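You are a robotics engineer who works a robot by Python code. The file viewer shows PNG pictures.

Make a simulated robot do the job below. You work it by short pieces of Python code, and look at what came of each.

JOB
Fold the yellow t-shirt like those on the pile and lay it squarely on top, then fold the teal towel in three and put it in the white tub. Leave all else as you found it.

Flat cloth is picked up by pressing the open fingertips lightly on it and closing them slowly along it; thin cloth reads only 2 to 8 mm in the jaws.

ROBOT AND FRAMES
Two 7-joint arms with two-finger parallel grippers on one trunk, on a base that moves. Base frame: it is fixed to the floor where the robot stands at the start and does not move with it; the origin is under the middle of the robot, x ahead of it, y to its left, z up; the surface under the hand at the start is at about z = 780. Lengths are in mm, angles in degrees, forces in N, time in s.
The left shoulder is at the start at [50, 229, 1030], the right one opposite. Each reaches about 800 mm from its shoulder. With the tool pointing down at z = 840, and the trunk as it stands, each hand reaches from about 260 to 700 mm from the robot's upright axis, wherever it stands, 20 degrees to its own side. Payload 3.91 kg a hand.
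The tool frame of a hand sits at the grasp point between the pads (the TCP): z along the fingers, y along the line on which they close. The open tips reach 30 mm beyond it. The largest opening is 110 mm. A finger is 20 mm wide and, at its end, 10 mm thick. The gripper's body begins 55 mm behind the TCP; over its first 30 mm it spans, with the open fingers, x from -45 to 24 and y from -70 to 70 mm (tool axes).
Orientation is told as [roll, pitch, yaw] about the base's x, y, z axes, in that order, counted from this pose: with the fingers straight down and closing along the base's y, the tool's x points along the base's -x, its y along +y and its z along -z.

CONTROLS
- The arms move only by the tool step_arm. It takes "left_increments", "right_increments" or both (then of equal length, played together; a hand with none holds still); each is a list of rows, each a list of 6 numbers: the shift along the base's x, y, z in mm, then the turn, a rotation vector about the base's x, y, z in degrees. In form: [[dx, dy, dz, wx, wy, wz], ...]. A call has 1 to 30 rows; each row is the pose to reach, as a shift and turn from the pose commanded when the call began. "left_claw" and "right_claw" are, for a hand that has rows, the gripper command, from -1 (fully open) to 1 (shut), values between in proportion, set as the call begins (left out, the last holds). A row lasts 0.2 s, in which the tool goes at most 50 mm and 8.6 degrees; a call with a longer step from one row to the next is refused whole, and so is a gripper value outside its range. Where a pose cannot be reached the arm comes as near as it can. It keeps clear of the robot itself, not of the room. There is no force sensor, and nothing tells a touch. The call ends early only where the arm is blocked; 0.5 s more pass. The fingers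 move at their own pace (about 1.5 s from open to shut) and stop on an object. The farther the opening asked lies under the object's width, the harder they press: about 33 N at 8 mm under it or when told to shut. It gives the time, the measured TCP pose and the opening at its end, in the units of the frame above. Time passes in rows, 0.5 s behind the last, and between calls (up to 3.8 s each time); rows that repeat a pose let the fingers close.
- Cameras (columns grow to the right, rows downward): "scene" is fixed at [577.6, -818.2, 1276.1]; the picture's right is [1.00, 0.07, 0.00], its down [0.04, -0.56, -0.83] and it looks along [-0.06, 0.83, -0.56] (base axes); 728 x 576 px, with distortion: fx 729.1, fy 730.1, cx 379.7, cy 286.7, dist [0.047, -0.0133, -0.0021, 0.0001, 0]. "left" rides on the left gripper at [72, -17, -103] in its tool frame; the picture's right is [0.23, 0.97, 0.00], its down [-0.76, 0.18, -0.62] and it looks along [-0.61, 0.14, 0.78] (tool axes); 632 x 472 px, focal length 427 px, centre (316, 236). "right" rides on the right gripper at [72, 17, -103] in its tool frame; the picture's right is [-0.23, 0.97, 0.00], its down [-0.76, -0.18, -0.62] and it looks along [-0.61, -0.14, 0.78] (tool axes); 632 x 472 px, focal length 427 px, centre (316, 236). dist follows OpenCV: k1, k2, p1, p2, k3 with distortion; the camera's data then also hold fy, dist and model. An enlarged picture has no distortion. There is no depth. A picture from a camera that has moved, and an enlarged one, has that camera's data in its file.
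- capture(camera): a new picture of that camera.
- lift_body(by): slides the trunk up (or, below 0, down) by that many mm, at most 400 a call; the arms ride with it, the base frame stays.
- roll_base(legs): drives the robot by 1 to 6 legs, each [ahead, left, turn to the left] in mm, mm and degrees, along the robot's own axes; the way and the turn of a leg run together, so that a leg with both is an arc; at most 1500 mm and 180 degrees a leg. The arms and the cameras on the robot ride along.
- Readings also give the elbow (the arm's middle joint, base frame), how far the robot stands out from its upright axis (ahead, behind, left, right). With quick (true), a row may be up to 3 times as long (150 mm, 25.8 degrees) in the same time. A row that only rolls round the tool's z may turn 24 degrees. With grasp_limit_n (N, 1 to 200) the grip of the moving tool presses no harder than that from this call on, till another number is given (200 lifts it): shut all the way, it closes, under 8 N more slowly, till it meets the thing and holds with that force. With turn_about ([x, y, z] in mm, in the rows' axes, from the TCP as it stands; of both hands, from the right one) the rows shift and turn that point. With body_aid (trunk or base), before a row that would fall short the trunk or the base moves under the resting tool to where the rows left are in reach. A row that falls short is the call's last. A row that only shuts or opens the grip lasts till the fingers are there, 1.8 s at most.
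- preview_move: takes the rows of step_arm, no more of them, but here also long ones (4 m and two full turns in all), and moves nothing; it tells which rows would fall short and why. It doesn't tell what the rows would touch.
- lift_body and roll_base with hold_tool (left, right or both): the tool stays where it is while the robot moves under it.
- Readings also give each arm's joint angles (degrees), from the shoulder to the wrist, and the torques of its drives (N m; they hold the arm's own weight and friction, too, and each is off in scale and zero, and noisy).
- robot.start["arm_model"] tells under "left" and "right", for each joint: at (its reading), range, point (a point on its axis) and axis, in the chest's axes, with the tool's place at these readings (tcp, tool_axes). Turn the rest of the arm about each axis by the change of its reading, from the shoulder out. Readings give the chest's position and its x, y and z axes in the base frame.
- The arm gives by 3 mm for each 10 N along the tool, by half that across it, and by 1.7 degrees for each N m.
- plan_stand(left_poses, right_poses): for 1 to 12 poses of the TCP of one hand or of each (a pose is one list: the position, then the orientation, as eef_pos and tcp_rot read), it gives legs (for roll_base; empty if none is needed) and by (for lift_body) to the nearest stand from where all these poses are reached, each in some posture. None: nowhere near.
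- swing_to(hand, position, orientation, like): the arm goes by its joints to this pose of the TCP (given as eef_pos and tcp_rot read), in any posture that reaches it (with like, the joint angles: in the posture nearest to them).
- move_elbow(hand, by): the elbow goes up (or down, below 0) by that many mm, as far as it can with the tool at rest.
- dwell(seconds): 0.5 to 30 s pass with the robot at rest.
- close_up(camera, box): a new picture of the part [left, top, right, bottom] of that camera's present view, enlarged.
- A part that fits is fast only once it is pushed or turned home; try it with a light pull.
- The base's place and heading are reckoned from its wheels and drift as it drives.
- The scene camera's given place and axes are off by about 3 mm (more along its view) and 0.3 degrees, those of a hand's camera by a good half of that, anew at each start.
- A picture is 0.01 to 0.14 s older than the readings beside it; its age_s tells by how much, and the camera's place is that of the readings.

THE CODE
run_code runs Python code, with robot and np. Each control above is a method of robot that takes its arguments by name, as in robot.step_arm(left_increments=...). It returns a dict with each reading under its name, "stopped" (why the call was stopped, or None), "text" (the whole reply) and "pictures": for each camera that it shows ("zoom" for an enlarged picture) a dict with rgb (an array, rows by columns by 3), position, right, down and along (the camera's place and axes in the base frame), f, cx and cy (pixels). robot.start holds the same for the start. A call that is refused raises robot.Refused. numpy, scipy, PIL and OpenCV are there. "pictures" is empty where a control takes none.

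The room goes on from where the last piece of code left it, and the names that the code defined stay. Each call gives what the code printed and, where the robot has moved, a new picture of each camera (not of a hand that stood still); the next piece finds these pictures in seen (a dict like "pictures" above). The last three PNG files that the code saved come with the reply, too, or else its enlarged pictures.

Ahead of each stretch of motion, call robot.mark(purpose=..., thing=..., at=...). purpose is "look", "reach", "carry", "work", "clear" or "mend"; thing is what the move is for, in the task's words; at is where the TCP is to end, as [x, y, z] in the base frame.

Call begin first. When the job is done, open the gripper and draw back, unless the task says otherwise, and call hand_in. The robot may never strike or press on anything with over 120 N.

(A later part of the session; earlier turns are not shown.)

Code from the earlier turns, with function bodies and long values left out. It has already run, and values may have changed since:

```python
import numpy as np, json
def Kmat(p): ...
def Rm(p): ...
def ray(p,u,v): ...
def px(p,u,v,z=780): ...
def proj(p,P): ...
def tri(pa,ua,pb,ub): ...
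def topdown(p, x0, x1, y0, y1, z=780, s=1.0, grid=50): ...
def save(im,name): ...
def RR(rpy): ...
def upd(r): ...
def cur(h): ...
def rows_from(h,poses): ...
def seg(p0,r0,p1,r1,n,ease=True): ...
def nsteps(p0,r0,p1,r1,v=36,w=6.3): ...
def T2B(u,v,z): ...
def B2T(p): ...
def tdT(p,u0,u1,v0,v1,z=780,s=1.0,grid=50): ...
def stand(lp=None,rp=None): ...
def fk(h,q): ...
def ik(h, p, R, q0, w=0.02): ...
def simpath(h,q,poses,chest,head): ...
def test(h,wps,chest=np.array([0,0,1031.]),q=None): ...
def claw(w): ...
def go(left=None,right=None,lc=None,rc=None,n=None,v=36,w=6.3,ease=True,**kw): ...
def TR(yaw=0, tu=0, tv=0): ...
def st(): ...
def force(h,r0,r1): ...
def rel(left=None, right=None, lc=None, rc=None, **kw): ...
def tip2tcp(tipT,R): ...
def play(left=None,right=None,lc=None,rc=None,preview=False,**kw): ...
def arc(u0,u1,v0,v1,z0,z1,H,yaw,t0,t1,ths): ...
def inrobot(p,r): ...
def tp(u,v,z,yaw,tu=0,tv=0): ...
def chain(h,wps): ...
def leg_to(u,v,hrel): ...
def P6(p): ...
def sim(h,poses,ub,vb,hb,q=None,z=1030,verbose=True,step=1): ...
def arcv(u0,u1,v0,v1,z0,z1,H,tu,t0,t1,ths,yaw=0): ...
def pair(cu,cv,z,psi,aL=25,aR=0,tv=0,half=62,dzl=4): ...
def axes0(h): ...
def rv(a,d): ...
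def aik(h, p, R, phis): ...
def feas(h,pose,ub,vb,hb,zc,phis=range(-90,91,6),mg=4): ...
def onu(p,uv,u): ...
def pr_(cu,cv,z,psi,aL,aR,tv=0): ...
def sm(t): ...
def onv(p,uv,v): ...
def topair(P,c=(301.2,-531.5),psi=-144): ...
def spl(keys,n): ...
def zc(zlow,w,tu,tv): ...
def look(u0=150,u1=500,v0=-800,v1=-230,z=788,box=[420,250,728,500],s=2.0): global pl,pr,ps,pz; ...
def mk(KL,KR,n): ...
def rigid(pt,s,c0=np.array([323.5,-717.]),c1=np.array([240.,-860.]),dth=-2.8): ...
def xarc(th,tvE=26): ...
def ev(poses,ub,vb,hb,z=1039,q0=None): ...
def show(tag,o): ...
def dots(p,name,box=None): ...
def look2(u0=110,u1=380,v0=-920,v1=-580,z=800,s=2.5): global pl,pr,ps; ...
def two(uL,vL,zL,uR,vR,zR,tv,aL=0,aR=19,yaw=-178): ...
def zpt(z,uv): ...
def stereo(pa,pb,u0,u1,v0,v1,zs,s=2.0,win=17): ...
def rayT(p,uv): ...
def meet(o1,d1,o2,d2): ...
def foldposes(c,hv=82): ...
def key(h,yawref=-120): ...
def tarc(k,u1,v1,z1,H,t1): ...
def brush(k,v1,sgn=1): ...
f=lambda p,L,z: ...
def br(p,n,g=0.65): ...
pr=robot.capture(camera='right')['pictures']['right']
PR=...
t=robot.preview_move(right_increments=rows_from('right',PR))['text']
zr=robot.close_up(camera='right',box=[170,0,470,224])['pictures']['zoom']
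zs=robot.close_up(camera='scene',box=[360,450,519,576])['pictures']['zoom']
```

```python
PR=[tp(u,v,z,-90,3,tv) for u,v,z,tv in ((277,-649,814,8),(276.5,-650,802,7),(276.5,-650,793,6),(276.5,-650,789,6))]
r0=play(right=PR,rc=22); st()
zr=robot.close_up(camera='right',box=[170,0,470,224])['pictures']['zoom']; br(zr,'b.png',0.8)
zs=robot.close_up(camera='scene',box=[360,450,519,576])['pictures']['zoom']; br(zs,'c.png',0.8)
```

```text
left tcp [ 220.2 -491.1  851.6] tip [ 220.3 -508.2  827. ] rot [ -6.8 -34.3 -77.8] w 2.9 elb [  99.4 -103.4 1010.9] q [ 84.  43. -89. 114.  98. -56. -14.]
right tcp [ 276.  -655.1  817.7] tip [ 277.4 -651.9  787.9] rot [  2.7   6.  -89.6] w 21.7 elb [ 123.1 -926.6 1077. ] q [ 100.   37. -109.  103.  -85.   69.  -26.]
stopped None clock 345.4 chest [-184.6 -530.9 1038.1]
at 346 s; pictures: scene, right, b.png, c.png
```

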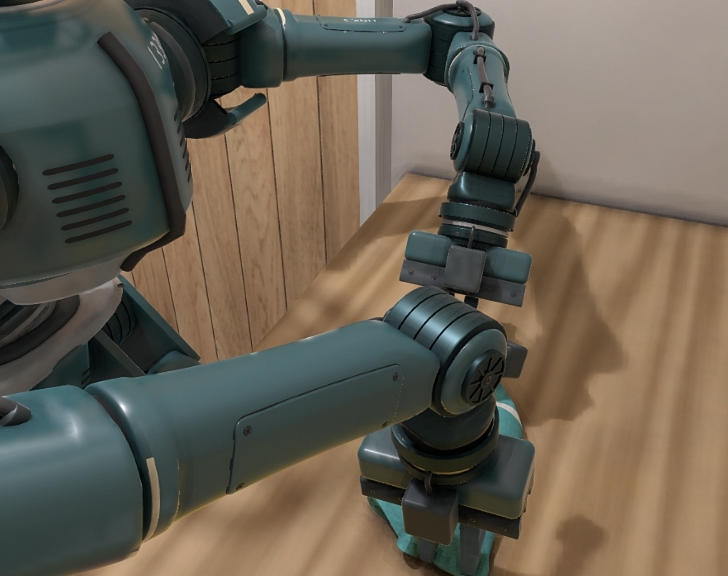

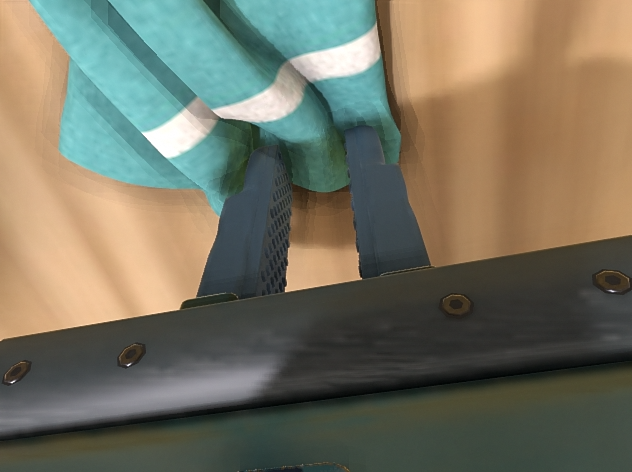

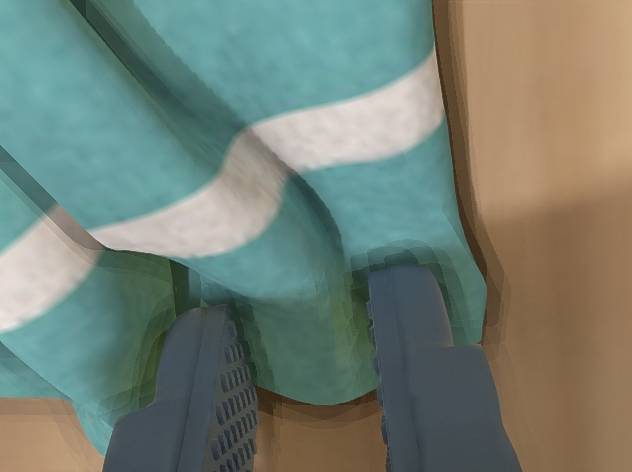

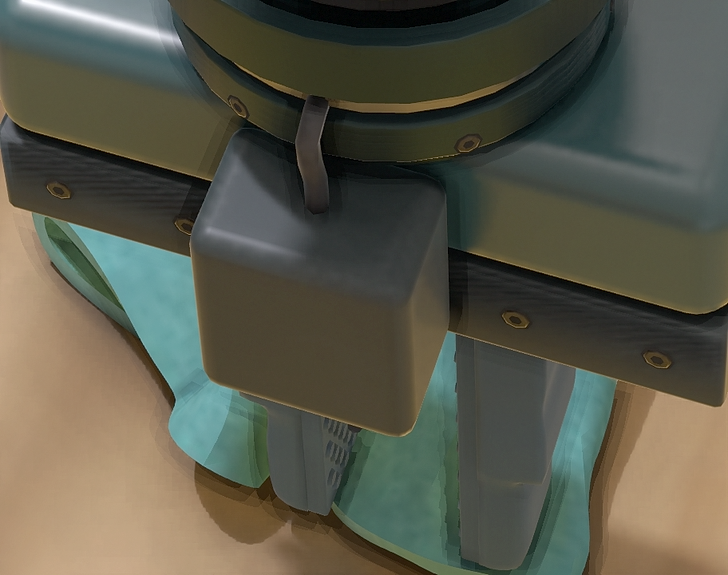

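```python
print(key('left'), key('right'))
a=robot.capture(camera='right'); b=robot.capture(camera='left'); c=robot.capture(camera='scene')
from PIL import Image
Image.fromarray(a['pictures']['right']['rgb']).save('/tmp/r.png')
Image.fromarray(b['pictures']['left']['rgb']).save('/tmp/l.png')
Image.fromarray(c['pictures']['scene']['rgb']).save('/tmp/s.png')
```

```text
(220.310601356175, -508.2426074442692, 826.9913866178022, -79.90068190963123, 0.15367128811928862, -34.8861163720852) (277.433942411041, -651.9115566942794, 787.8974644486593, -89.74152712340015, 2.66301576670096, 6.014289289234311)
at 346 s; pictures: r.png, l.png, s.png
```

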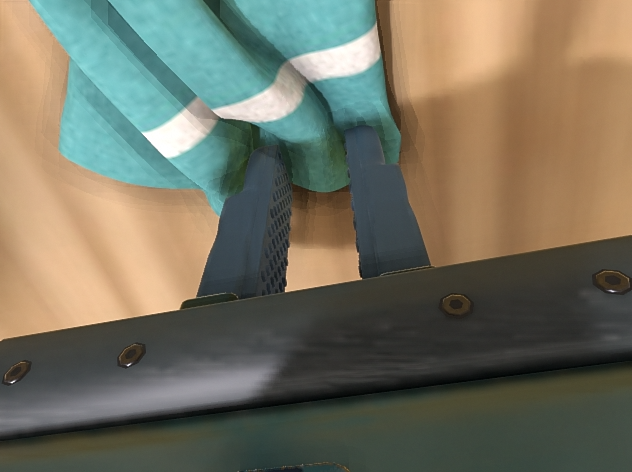

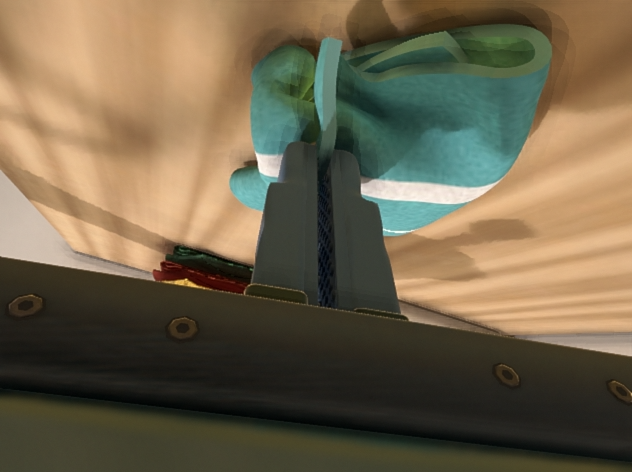

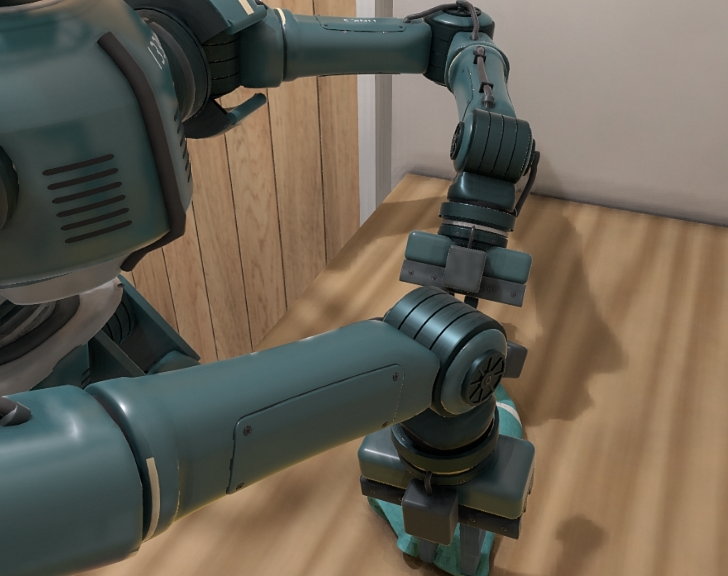

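```python
k=key('right')
robot.mark(purpose='mend',thing='teal towel',at=[float(x) for x in tp(k[0]+9,k[1],k[2],k[3],k[4],k[5])[0]])
rel(right=[[4.5,0,0]],rc=12)
rel(right=[[4.5,0,0.5]]*2,rc=0)
st()
pr=robot.capture(camera='right')['pictures']['right']; br(pr,'r.png',0.8)
pz=robot.close_up(camera='right',box=[200,60,440,240])['pictures']['zoom']; br(pz,'z.png',0.7)
```

```text
left tcp [ 220.4 -491.2  851.4] tip [ 220.5 -508.4  826.8] rot [ -6.8 -34.3 -77.8] w 2.9 elb [  99.4 -103.4 1010.9] q [ 84.  43. -89. 114.  98. -56. -14.]
right tcp [ 284.7 -655.5  819.8] tip [ 286.1 -652.2  790. ] rot [  2.7   6.3 -89.7] w 3.8 elb [ 126.  -927.1 1075.5] q [ 100.   36. -108.  101.  -84.   70.  -27.]
stopped None clock 347.1 chest [-184.5 -531.  1038.1]
at 347 s; pictures: scene, right, r.png, z.png
```

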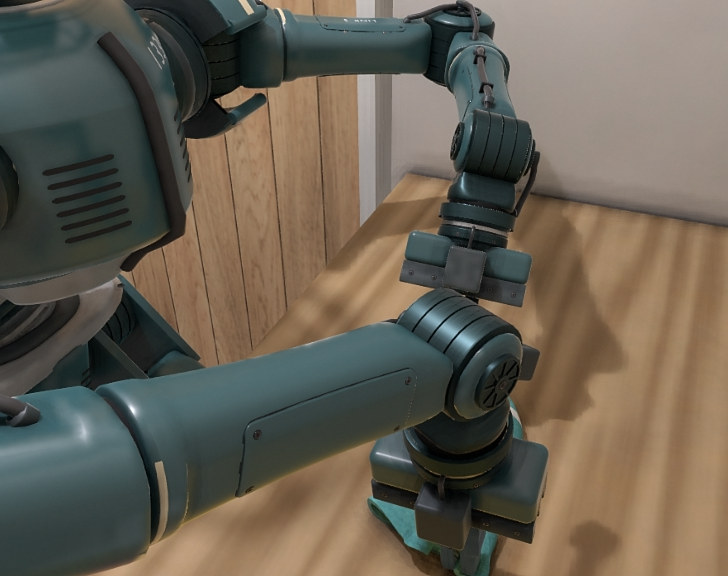

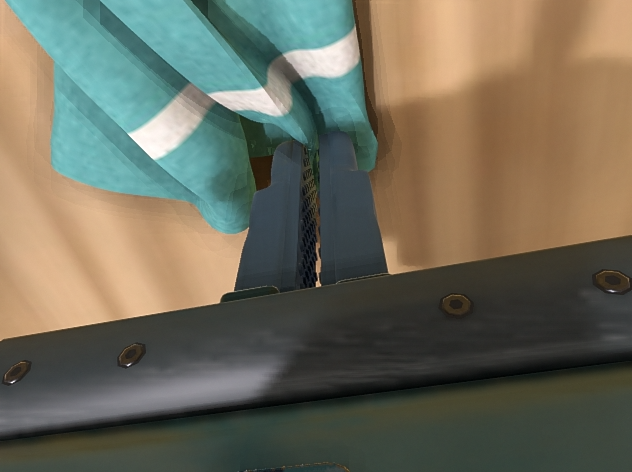

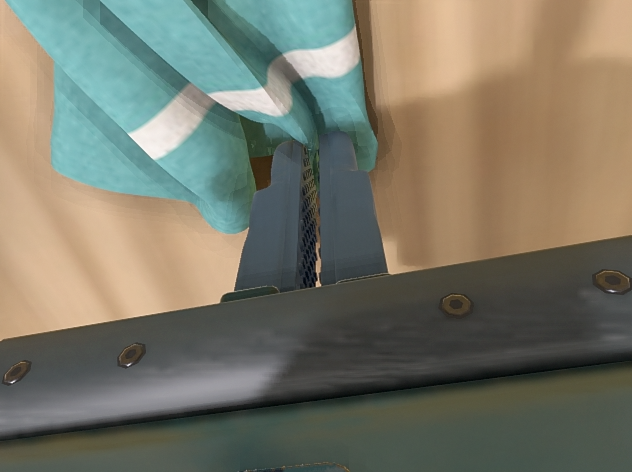

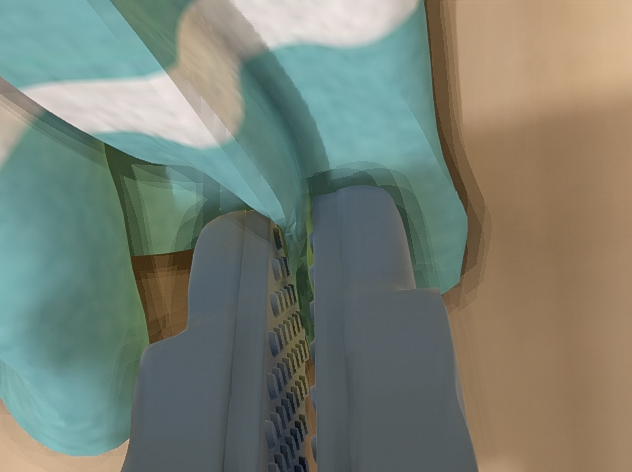

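```python
kl=key('left'); kr=key('right'); print(kl,kr)
KL=[(0,)+kl,(0.3,270,-478,925,-86,4,-20),(0.65,330,-462,1050,-90,14,-10),(1,420,-457,1165,-90,25,-6)]
KR=[(0,)+kr,(0.3,295,-627,895,-90,6,3),(0.65,335,-612,1022,-90,14,2),(1,420,-609,1137,-90,25,2)]
L,Rr=mk(KL,KR,16)
a=spl(KL,16); b=spl(KR,16)
print(np.round(np.linalg.norm(a[:,:3]-b[:,:3],axis=1)))
play(L,Rr,preview=True)
o=ev(list(zip(L,Rr)),-185,-531,0.5,z=1038); show('lift',o)
```

```text
(220.4683423951327, -508.40109329420085, 826.7913866178021, -79.90068190963123, 0.15367128811928862, -34.8861163720852) (286.1023305581348, -652.1578699053655, 790.0142739646489, -89.84861741087363, 2.672445871120167, 6.309407711755295)
[160. 158. 156. 155. 154. 153. 153. 153. 152. 153. 153. 153. 154. 154.
 154. 155.]
every row is in reach
lift l err 0 j2 7..41 j4 43..112 j7 -52..-14 elbv -279..-111 | r err 0 j2 11..36 j4 52..101 j7 -49..-25 elbv -922..-797
at 347 s; pictures: scene
```

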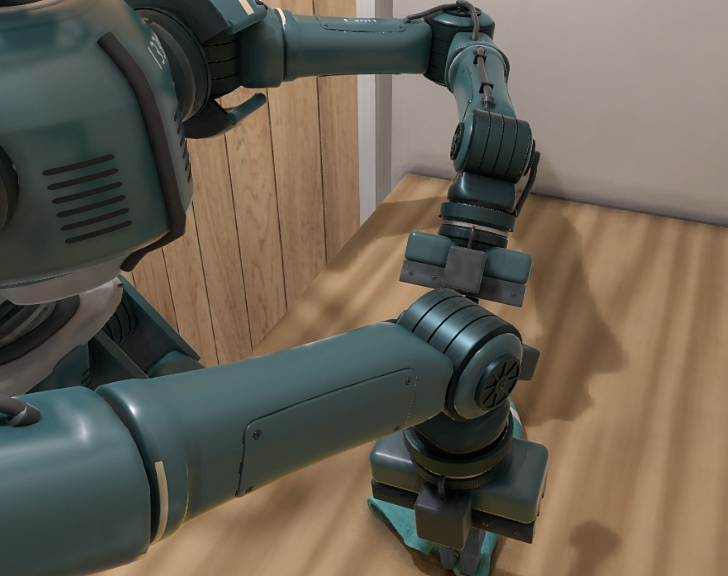

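```python
robot.mark(purpose='mend',thing='teal towel',at=[float(x) for x in Rr[-1][0]])
r=play(L,Rr)
st()
ps=robot.capture(camera='scene')['pictures']['scene']
pz=robot.close_up(camera='scene',box=[380,120,728,520])['pictures']['zoom']; br(pz,'z.png',0.8)
```

```text
left tcp [ 408.5 -452.8 1193.4] tip [ 421.2 -455.9 1166.4] rot [ 25.1  -5.7 -91.5] w 2.5 elb [ 121.6 -281.6 1207.7] q [123.   7. -84.  42.  95. -97. -53.]
right tcp [ 407.3 -609.8 1162.6] tip [ 419.8 -608.8 1135.4] rot [ 24.8   1.9 -89.7] w 3.8 elb [ 116.3 -797.3 1215.5] q [126.  11. -97.  51. -77.  92. -49.]
stopped None clock 350.9 chest [-184.4 -530.9 1037.7]
at 352 s; pictures: scene, right, left, z.png
```

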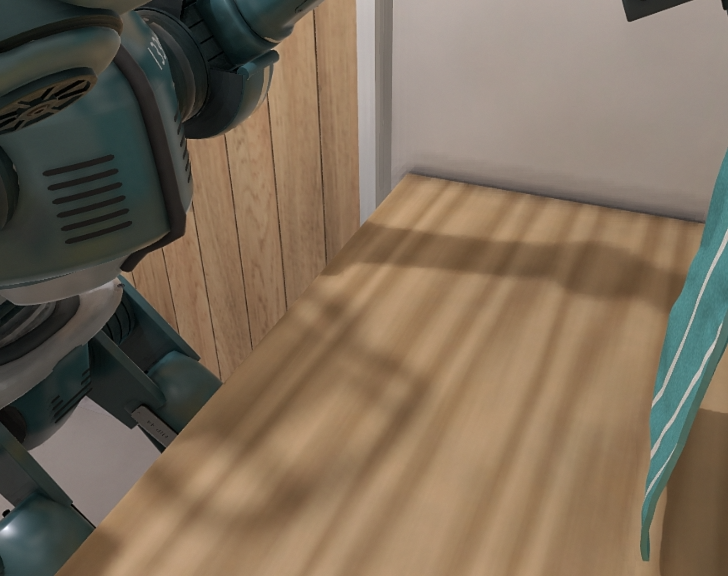

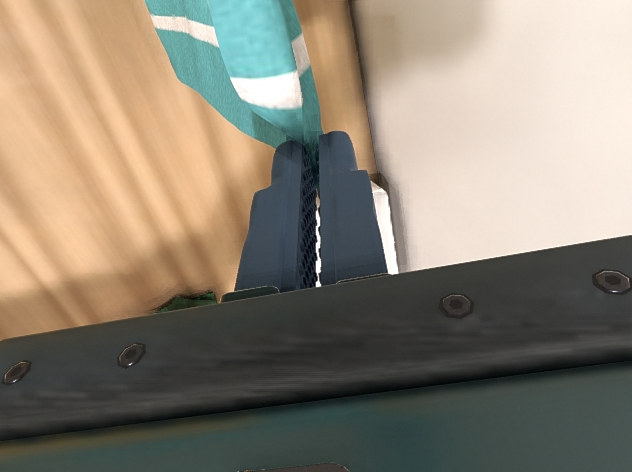

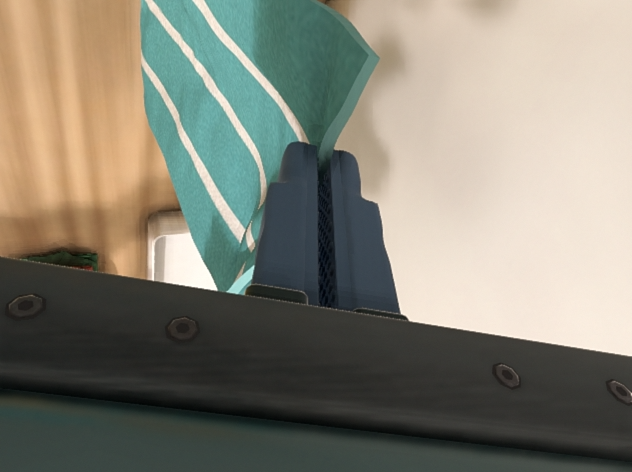

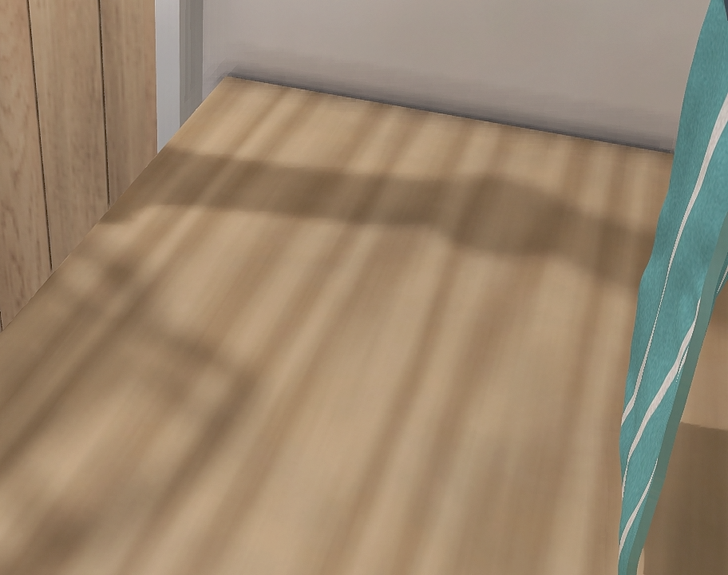

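```python
pl=robot.capture(camera='left')['pictures']['left']; pr=robot.capture(camera='right')['pictures']['right']
z1=robot.close_up(camera='left',box=[100,0,420,320])['pictures']['zoom']; br(z1,'z1.png',0.8)
z2=robot.close_up(camera='right',box=[120,0,380,200])['pictures']['zoom']; br(z2,'z2.png',0.8)
z3=robot.close_up(camera='scene',box=[560,380,728,576])['pictures']['zoom']; br(z3,'z3.png',0.8)
```

```text
at 356 s; pictures: z1.png, z2.png, z3.png
```

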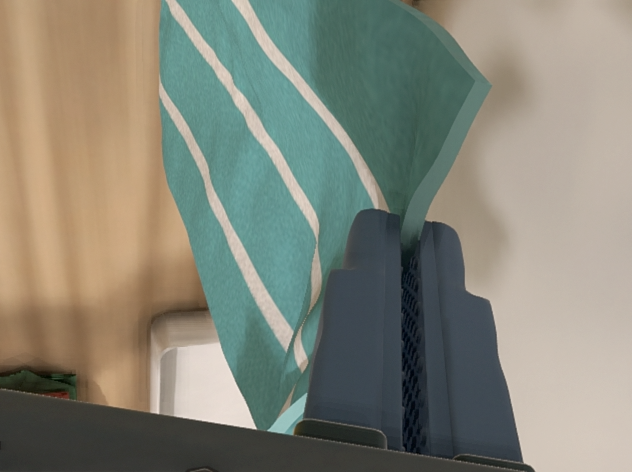

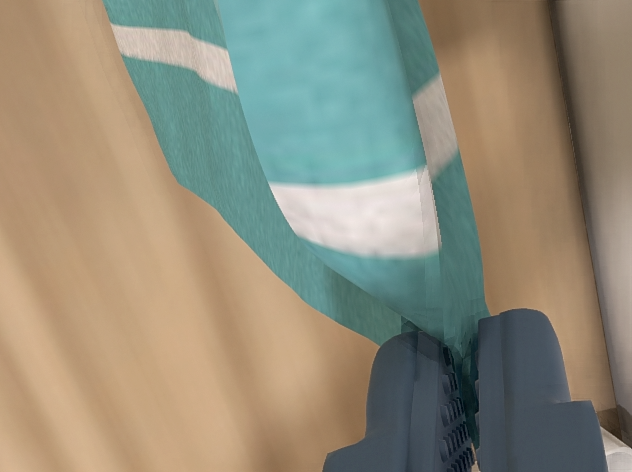

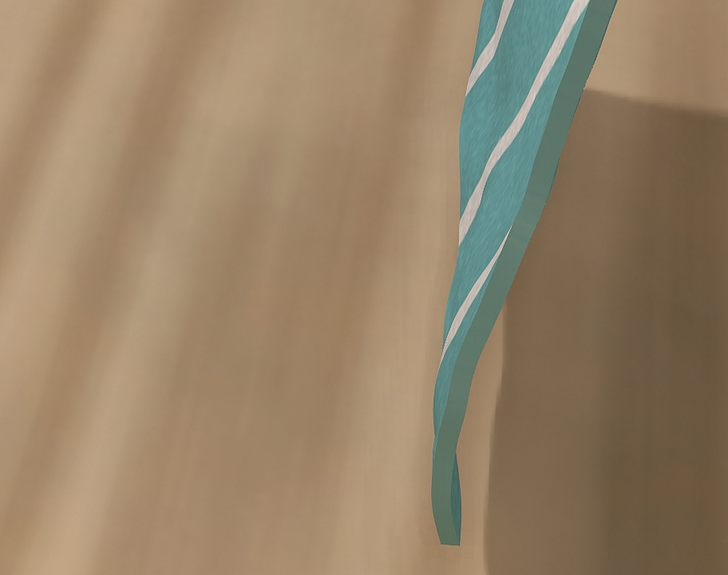

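```python
def T3(pa,ua,pb,ub):
    P,e=tri(pa,ua,pb,ub); return np.round(B2T(P),1),round(e,1)
print('corner -v  scene/right',T3(z3,(450,545),z2,(178,181)))
print('corner -v  scene/left',T3(z3,(450,545),z1,(166,175)))
print('stripe1 scene/right',T3(z3,(442,358),z2,(117,40)))
print('stripe1 scene/left',T3(z3,(442,358),z1,(160,85)))
print('stripe2 scene/left',T3(z3,(459,236),z1,(167,0)))
for nm,uv in [('s3',(467,85)),('s2',(459,236)),('s1',(442,358)),('c',(450,545))]:
    o,d=rayT(z3,uv)
    print(nm,[np.round(o+d*(z-o[2])/d[2]) for z in (800,810,820,830)])
# +v long edge in scene
z4=robot.close_up(camera='scene',box=[600,130,728,460])['pictures']['zoom']; br(z4,'z4.png',0.8)
# top corner in left cam
o,d=rayT(z1,(485,85)); print([np.round(o+d*(z-o[2])/d[2]) for z in (1150,1160,1170,1180)])
```

```text
corner -v  scene/right (array([ 419.1, -629.8,  833.2]), np.float64(0.2))
corner -v  scene/left (array([ 418.1, -638.8,  844.3]), np.float64(1.3))
stripe1 scene/right (array([ 415. , -576.9,  837. ]), np.float64(5.6))
stripe1 scene/left (array([ 414.5, -575.2,  835.4]), np.float64(4.3))
stripe2 scene/left (array([ 418.2, -523.2,  828.7]), np.float64(8.5))
s3 [array([ 415., -427.,  800.]), array([ 414., -439.,  810.]), array([ 412., -451.,  820.]), array([ 411., -462.,  830.])]
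s2 [array([ 418., -494.,  800.]), array([ 416., -504.,  810.]), array([ 415., -515.,  820.]), array([ 414., -525.,  830.])]
s1 [array([ 417., -542.,  800.]), array([ 416., -552.,  810.]), array([ 414., -561.,  820.]), array([ 413., -570.,  830.])]
c [array([ 424., -603.,  800.]), array([ 422., -611.,  810.]), array([ 421., -619.,  820.]), array([ 419., -627.,  830.])]
[array([ 441., -422., 1150.]), array([ 434., -418., 1160.]), array([ 426., -414., 1170.]), array([ 419., -410., 1180.])]
at 356 s; pictures: z4.png
```

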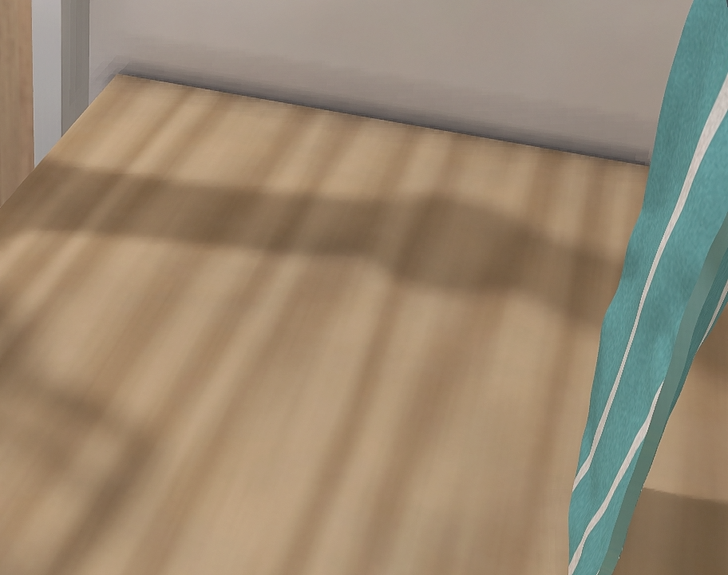

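```python
kl=key('left'); kr=key('right'); print(kl,kr)
# hang lengths below the tips: left 336, right 303 ; table 782
def keysLR(F=432):
    # (t, uL,zL, uR,zR, tu, tvL)
    K=[(0,kl[0],kl[2],kr[0],kr[2],25,-6),
       (0.10,F+2,1135,F+2,1103,24,-6),
       (0.20,F-22,1096,F-22,1064,22,-6),
       (0.45,F-122,1004,F-122,972,14,-7),
       (0.72,F-228,908,F-226,876,4,-8),
       (0.88,F-290,858,F-276,828,-6,-8)]
    KL=[(k[0],k[1],-456,k[2],-90,k[5],k[6]) for k in K]
    KR=[(k[0],k[3],-609,k[4],-90,k[5],2) for k in K]
    KL[0]=(0,)+kl; KR[0]=(0,)+kr
    return KL,KR
KL,KR=keysLR()
L,Rr=mk(KL,KR,20)
ext=[(tp(135,-456,835,-90,-4,-8),tp(165,-609,800,-90,-8,2)),(tp(135,-456,830,-90,0,-8),tp(168,-609,786,-90,-4,0)),(tp(120,-456,815,-90,4,-8),tp(115,-609,782,-90,4,0)),(tp(110,-456,815,-90,4,-8),tp(100,-609,782,-90,4,0))]
play(L+[e[0] for e in ext],Rr+[e[1] for e in ext],preview=True)
o=ev(list(zip(L,Rr))+ext,-185,-531,0.5,z=1038); show('lay',o)
a=spl(KL,20); b=spl(KR,20); print(np.round(np.c_[a[:,[0,2,4]],b[:,[0,2]]]))
```

```text
(421.1954192611673, -455.8517839595067, 1166.367261676826, -90.23012518729922, 24.99112375391075, -5.986394546866261) (419.83638340803617, -608.7937997644264, 1135.3816480915966, -90.11777852756416, 24.794653411103432, 1.9096681566839473)
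every row is in reach
lay l err 0 j2 7..38 j4 41..137 j7 -54..9 elbv -284..-126 | r err 0 j2 10..32 j4 50..136 j7 -49..17 elbv -907..-794
[[ 431. 1153.   25.  430. 1122.]
 [ 434. 1139.   24.  434. 1107.]
 [ 430. 1123.   23.  430. 1091.]
 [ 417. 1105.   23.  417. 1073.]
 [ 404. 1088.   22.  404. 1056.]
 [ 388. 1072.   20.  388. 1040.]
 [ 371. 1056.   19.  370. 1024.]
 [ 352. 1040.   17.  352. 1008.]
 [ 332. 1024.   16.  332.  992.]
 [ 314. 1008.   14.  314.  976.]
 [ 297.  992.   13.  297.  960.]
 [ 279.  976.   11.  279.  944.]
 [ 262.  960.   10.  261.  927.]
 [ 245.  944.    8.  244.  912.]
 [ 227.  928.    7.  227.  896.]
 [ 210.  913.    5.  212.  881.]
 [ 193.  899.    3.  197.  867.]
 [ 176.  885.   -0.  182.  854.]
 [ 159.  871.   -3.  169.  841.]
 [ 142.  858.   -6.  156.  828.]]
at 356 s; pictures: scene
```

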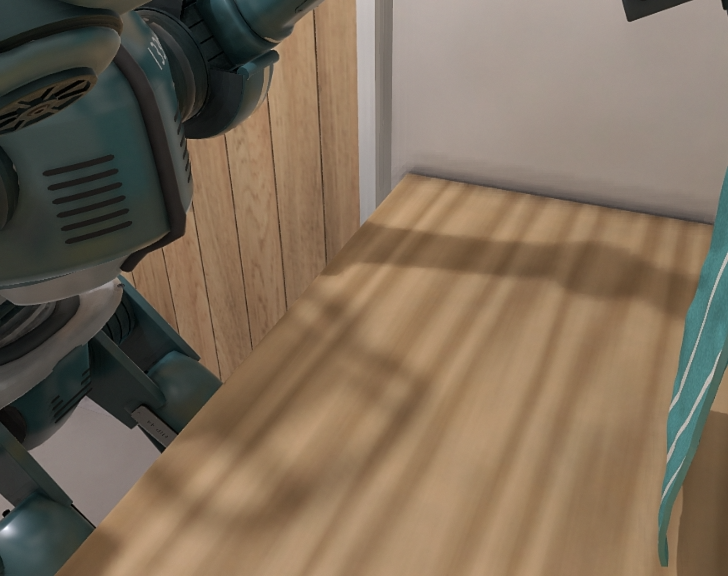

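```python
F=432
K=[(0.00,None),
   (0.09,(F+2,1106,90,24)),
   (0.16,(F-8,1084,90,23)),
   (0.24,(F-45,1067,88,21)),
   (0.38,(F-105,1027,85,17)),
   (0.55,(F-170,974,79,11)),
   (0.75,(F-238,908,69,3)),
   (0.87,(F-266,872,61,-3)),
   (1.00,(F-289,838,48,-8))]
KL=[(0,)+kl]; KR=[(0,)+kr]
for t,x in K[1:]:
    u,z,th,tu=x; th=np.radians(th)
    KR.append((t,u,-609,z,-90,tu,2))
    KL.append((t,u-32*np.cos(th),-456,z+32*np.sin(th),-90,max(tu,4),-7))
L,Rr=mk(KL,KR,19)
a=spl(KL,19); b=spl(KR,19); print(np.round(np.c_[a[:,[0,2,4]],b[:,[0,2,4]]]))
pv=robot.preview_move(left_increments=rows_from('left',L),right_increments=rows_from('right',Rr))['text']; print(pv)
o=ev(list(zip(L,Rr)),-185,-531,0.5,z=1038); show('lay',o)
if 'every row is in reach' in pv:
    robot.mark(purpose='mend',thing='teal towel',at=[float(x) for x in Rr[-1][0]])
    play(L,Rr); st()
    look(50,500,-700,-350,z=784,box=[330,300,728,576])
```

```text
[[ 432. 1150.   24.  432. 1118.   24.]
 [ 433. 1133.   24.  433. 1101.   24.]
 [ 424. 1117.   23.  424. 1085.   23.]
 [ 402. 1105.   22.  402. 1073.   22.]
 [ 375. 1093.   20.  377. 1061.   20.]
 [ 352. 1078.   19.  354. 1046.   19.]
 [ 329. 1062.   17.  332. 1030.   17.]
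 [ 307. 1046.   16.  311. 1015.   16.]
 [ 286. 1030.   14.  290.  998.   14.]
 [ 265. 1013.   12.  271.  982.   12.]
 [ 245.  996.   10.  251.  965.   10.]
 [ 224.  978.    7.  232.  947.    8.]
 [ 205.  960.    5.  214.  929.    6.]
 [ 187.  942.    4.  198.  912.    4.]
 [ 171.  925.    4.  184.  896.    1.]
 [ 157.  909.    4.  172.  880.   -2.]
 [ 145.  893.    4.  161.  865.   -4.]
 [ 133.  877.    4.  151.  851.   -6.]
 [ 122.  862.    4.  143.  838.   -8.]]
every row is in reach
lay l err 0 j2 7..37 j4 41..133 j7 -54..6 elbv -281..-129 | r err 0 j2 10..33 j4 50..120 j7 -50..-7 elbv -909..-794
left tcp [ 119.9 -456.1  892.3] tip [ 122.  -459.8  862.6] rot [  4.   -7.1 -90.2] w 2.5 elb [ 115.6 -133.4 1098.5] q [103.  36. -93. 133.  96. -79.   6.]
right tcp [ 147.4 -608.9  869. ] tip [ 143.4 -608.   839.3] rot [ -7.6   1.8 -90. ] w 3.7 elb [ 129.7 -906.7 1116.8] q [ 108.   32. -106.  120.  -72.   76.   -7.]
stopped None clock 360.6 chest [-184.6 -530.9 1038.6]
at 361 s; pictures: scene, right, left, td.png, z.png
```

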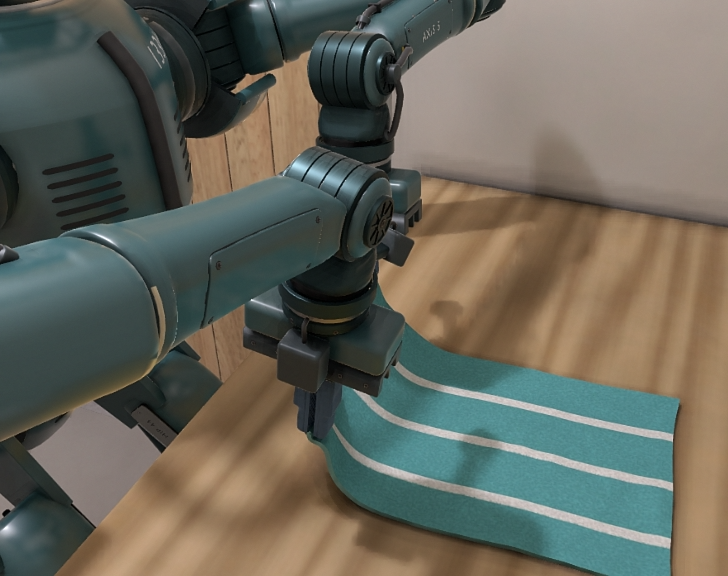

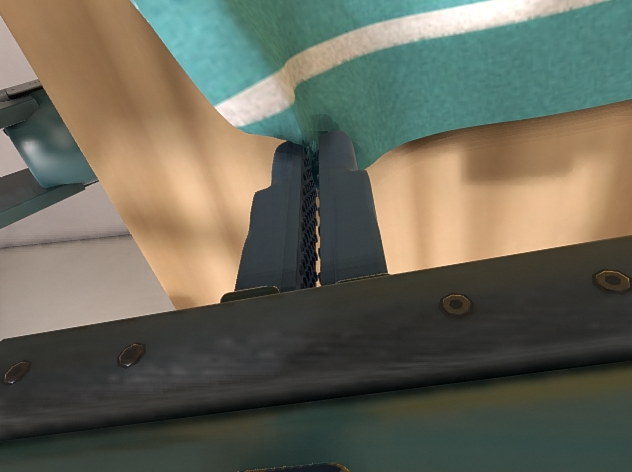

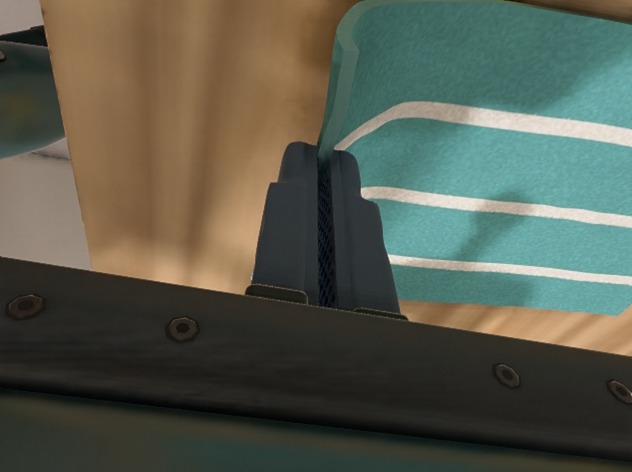

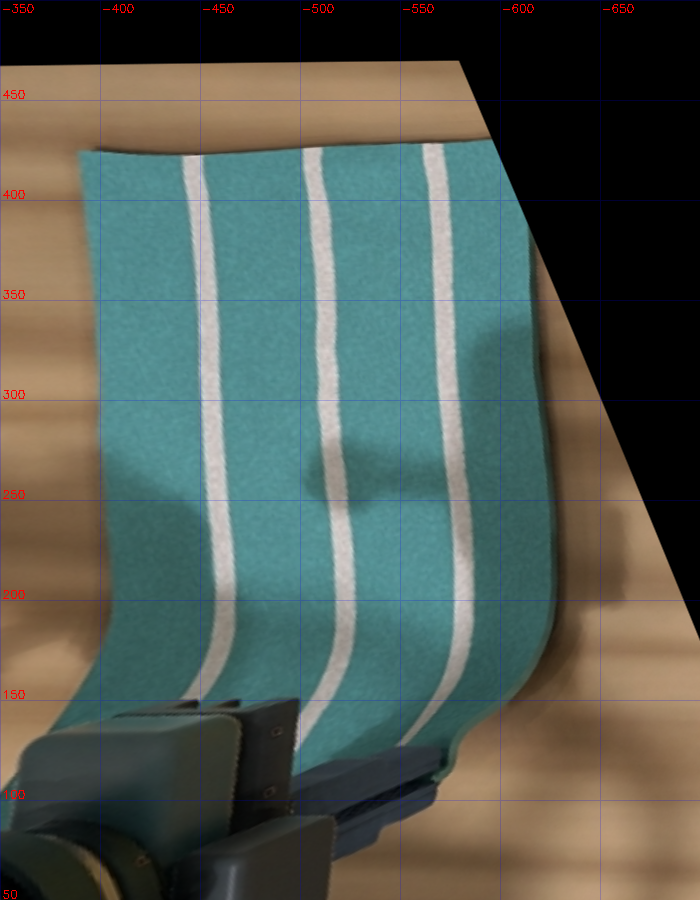

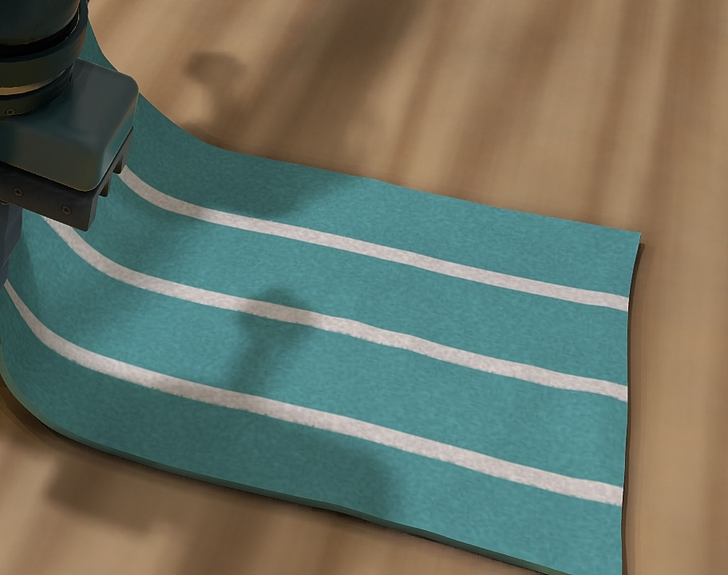

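```python
z1=robot.close_up(camera='scene',box=[270,380,390,500])['pictures']['zoom']; br(z1,'z1.png',0.55)
z2=robot.close_up(camera='right',box=[110,0,410,220])['pictures']['zoom']; br(z2,'z2.png',0.8)
z3=robot.close_up(camera='left',box=[260,0,460,200])['pictures']['zoom']; br(z3,'z3.png',0.7)
```

```text
at 361 s; pictures: z1.png, z2.png, z3.png
```

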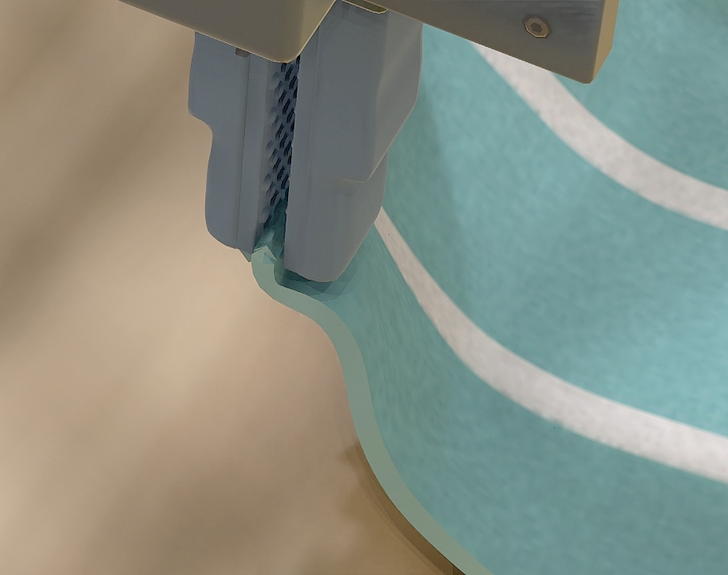

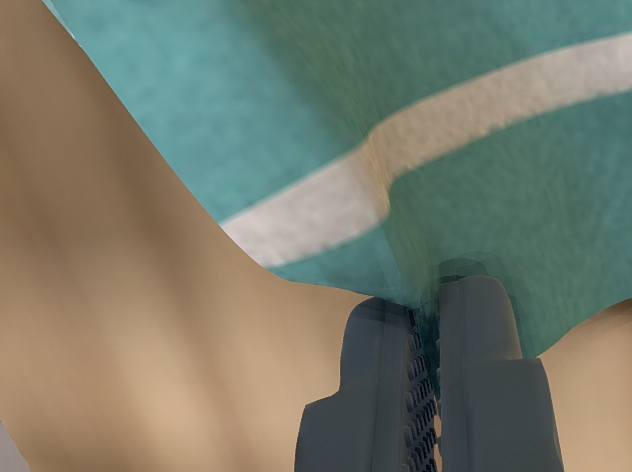

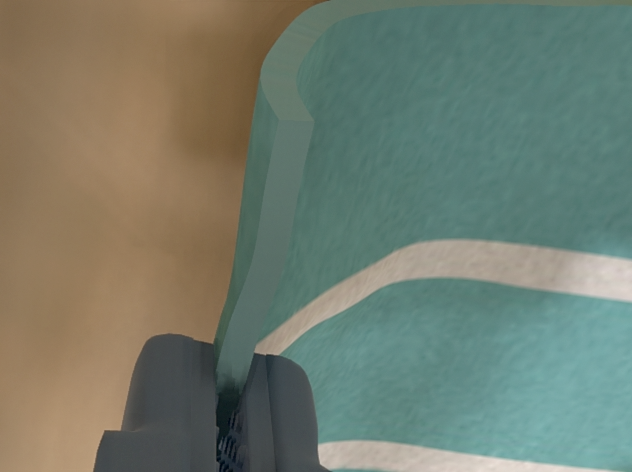

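```python
look2(120,470,-680,-350,z=784.5,s=2.2)
# trace -v long edge from the scene picture
for uv in [(672,575),(600,566),(520,549),(440,531),(380,515),(352,502),(335,482),(327,455),(322,445),(314,438)]:
    o,d=rayT(ps,uv)
    print(uv,np.round(o+d*(-626-o[1])/d[1]),np.round(o+d*(782-o[2])/d[2]))
```

```text
(672, 575) [ 426. -626.  823.] [ 432. -593.  782.]
(600, 566) [ 380. -626.  807.] [ 381. -606.  782.]
(520, 549) [ 322. -626.  796.] [ 321. -615.  782.]
(440, 531) [ 258. -626.  786.] [ 258. -623.  782.]
(380, 515) [ 207. -626.  780.] [ 207. -627.  782.]
(352, 502) [ 181. -626.  785.] [ 180. -624.  782.]
(335, 482) [ 166. -626.  803.] [ 158. -610.  782.]
(327, 455) [ 160. -626.  832.] [ 138. -585.  782.]
(322, 445) [ 156. -626.  842.] [ 129. -575.  782.]
(314, 438) [ 149. -626.  847.] [ 118. -570.  782.]
at 361 s; pictures: tl.png, tr.png
```

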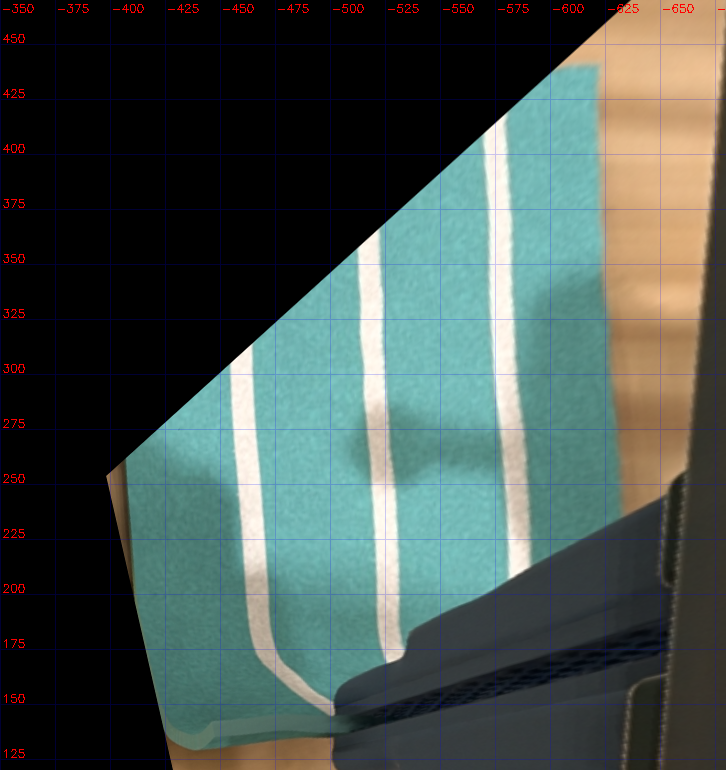

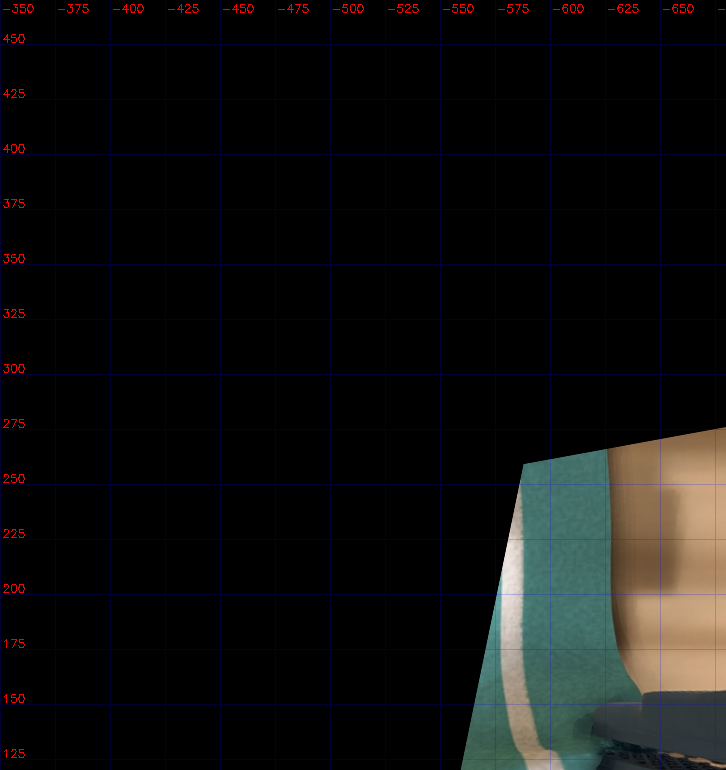

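```python
kl=key('left'); kr=key('right')
KL=[(0,)+kl,(0.17,150,-459,872,-90,0,-7),(0.37,187,-458,877,-90,-7,-7),(0.57,225,-456,867,-90,-15,-7),(0.77,258,-455,842,-90,-23,-7),(1,278,-454,799,-90,-30,-7)]
KR=[(0,)+kr,(0.17,166,-607,846,-90,-10,2),(0.37,194,-606,850,-90,-13,2),(0.57,222,-604.5,842,-90,-18,2),(0.77,246,-603,824,-90,-24,2),(1,259,-602,799,-90,-30,2)]
L,Rr=mk(KL,KR,11)
pv=robot.preview_move(left_increments=rows_from('left',L),right_increments=rows_from('right',Rr))['text']; print(pv)
o=ev(list(zip(L,Rr)),-185,-531,0.5,z=1038); show('fold',o)
if 'every row is in reach' in pv and o['left']['ev'][1]<-85:
    robot.mark(purpose='work',thing='teal towel',at=[float(x) for x in Rr[-1][0]])
    play(L,Rr); st()
    look2(140,400,-680,-350,z=792,s=2.2)
    z1=robot.close_up(camera='scene',box=[320,380,560,570])['pictures']['zoom']; br(z1,'z1.png',0.6)
```

```text
every row is in reach
fold l err 0 j2 17..36 j4 63..129 j7 -44..2 elbv -230..-132 | r err 0 j2 17..32 j4 69..117 j7 -40..-10 elbv -905..-827
left tcp [ 292.7 -448.1  822.8] tip [ 277.7 -451.4  797. ] rot [-30.1  -6.5 -88.3] w 2.5 elb [ 165.7 -228.7 1018.9] q [  87.   17.  -95.   63.  116. -100.  -44.]
right tcp [ 273.9 -603.2  823.6] tip [ 258.9 -602.2  797.6] rot [-30.    1.8 -90.8] w 3.7 elb [ 168.7 -827.4 1047.4] q [  93.   16. -106.   69.  -57.   95.  -40.]
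stopped None clock 363.2 chest [-186.1 -532.2 1038.3]
at 363 s; pictures: scene, right, left, tl.png, tr.png, z1.png
```

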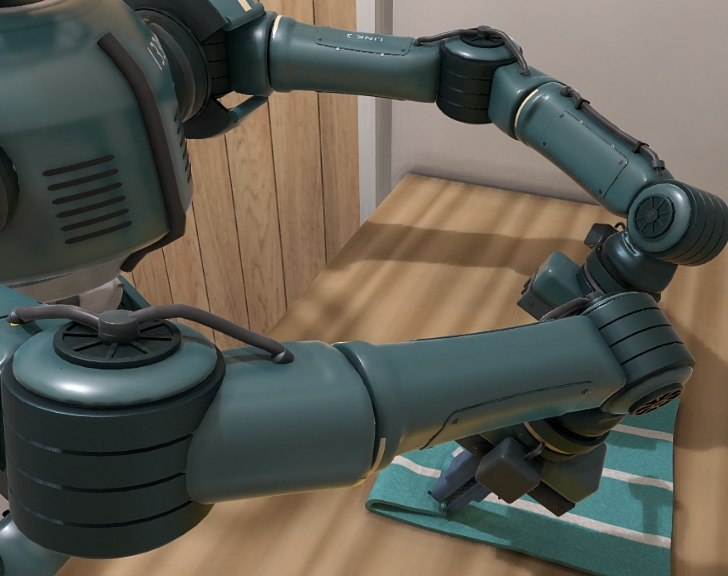

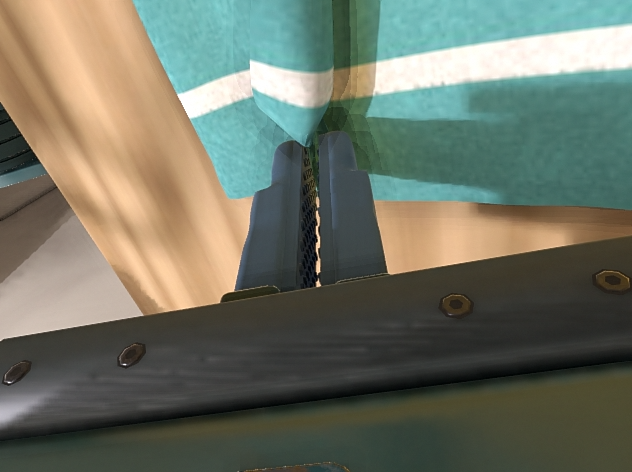

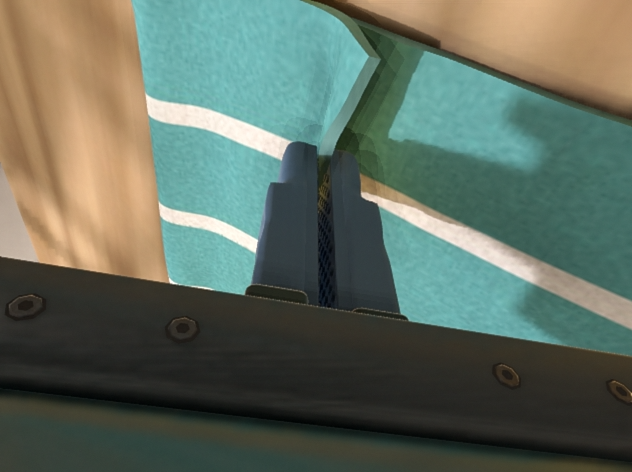

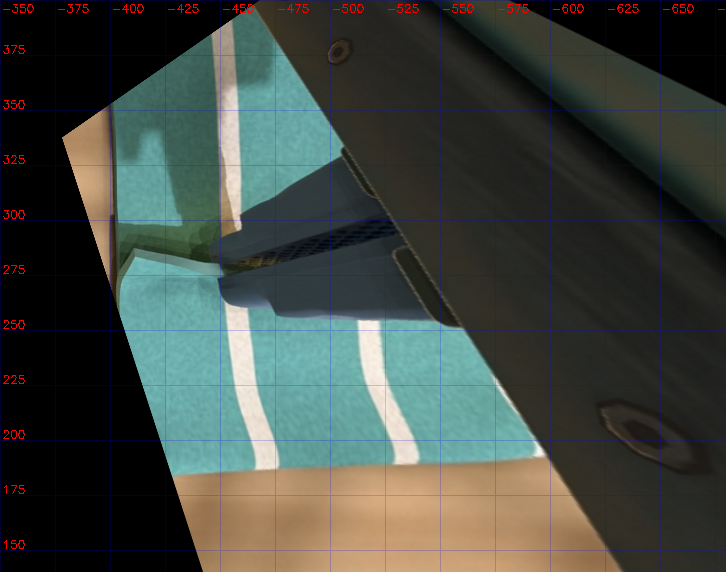

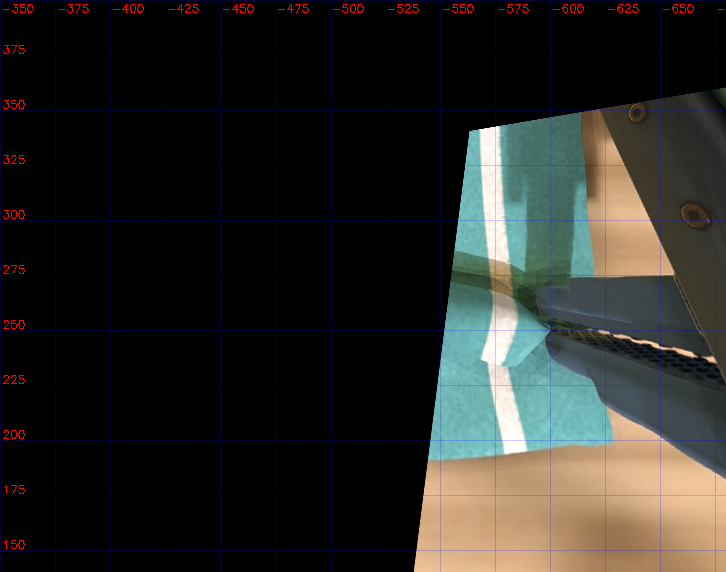

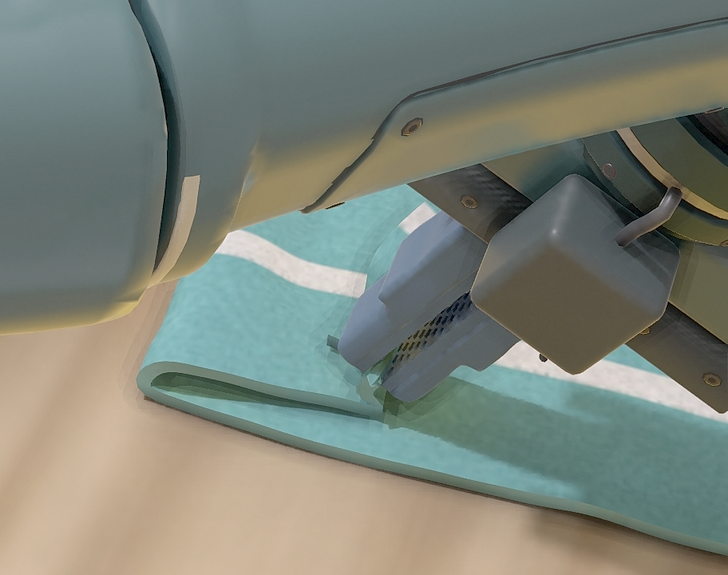

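```python
Rr=[tp(253,-602,802,-90,-28,2),tp(247,-602,804,-90,-22,2),tp(246,-602,801,-90,-14,2)]
robot.mark(purpose='work',thing='teal towel',at=[float(x) for x in Rr[-1][0]])
play(None,Rr,rc=44); st()
z1=robot.close_up(camera='scene',box=[320,380,560,570])['pictures']['zoom']; br(z1,'z1.png',0.6)
```

```text
left tcp [ 293. -448.  823.] tip [ 278.1 -451.4  797.2] rot [-30.   -6.5 -88.2] w 2.5 elb [ 165.7 -228.7 1018.9] q [  87.   17.  -95.   63.  116. -100.  -44.]
right tcp [ 255.2 -602.9  829.8] tip [ 247.9 -601.8  800.7] rot [-14.    2.2 -89.7] w 44.0 elb [ 155.5 -868.4 1079. ] q [  99.   24. -107.   90.  -68.   82.  -29.]
stopped None clock 364.3 chest [-185.7 -532.4 1038.2]
at 365 s; pictures: scene, right, z1.png
```

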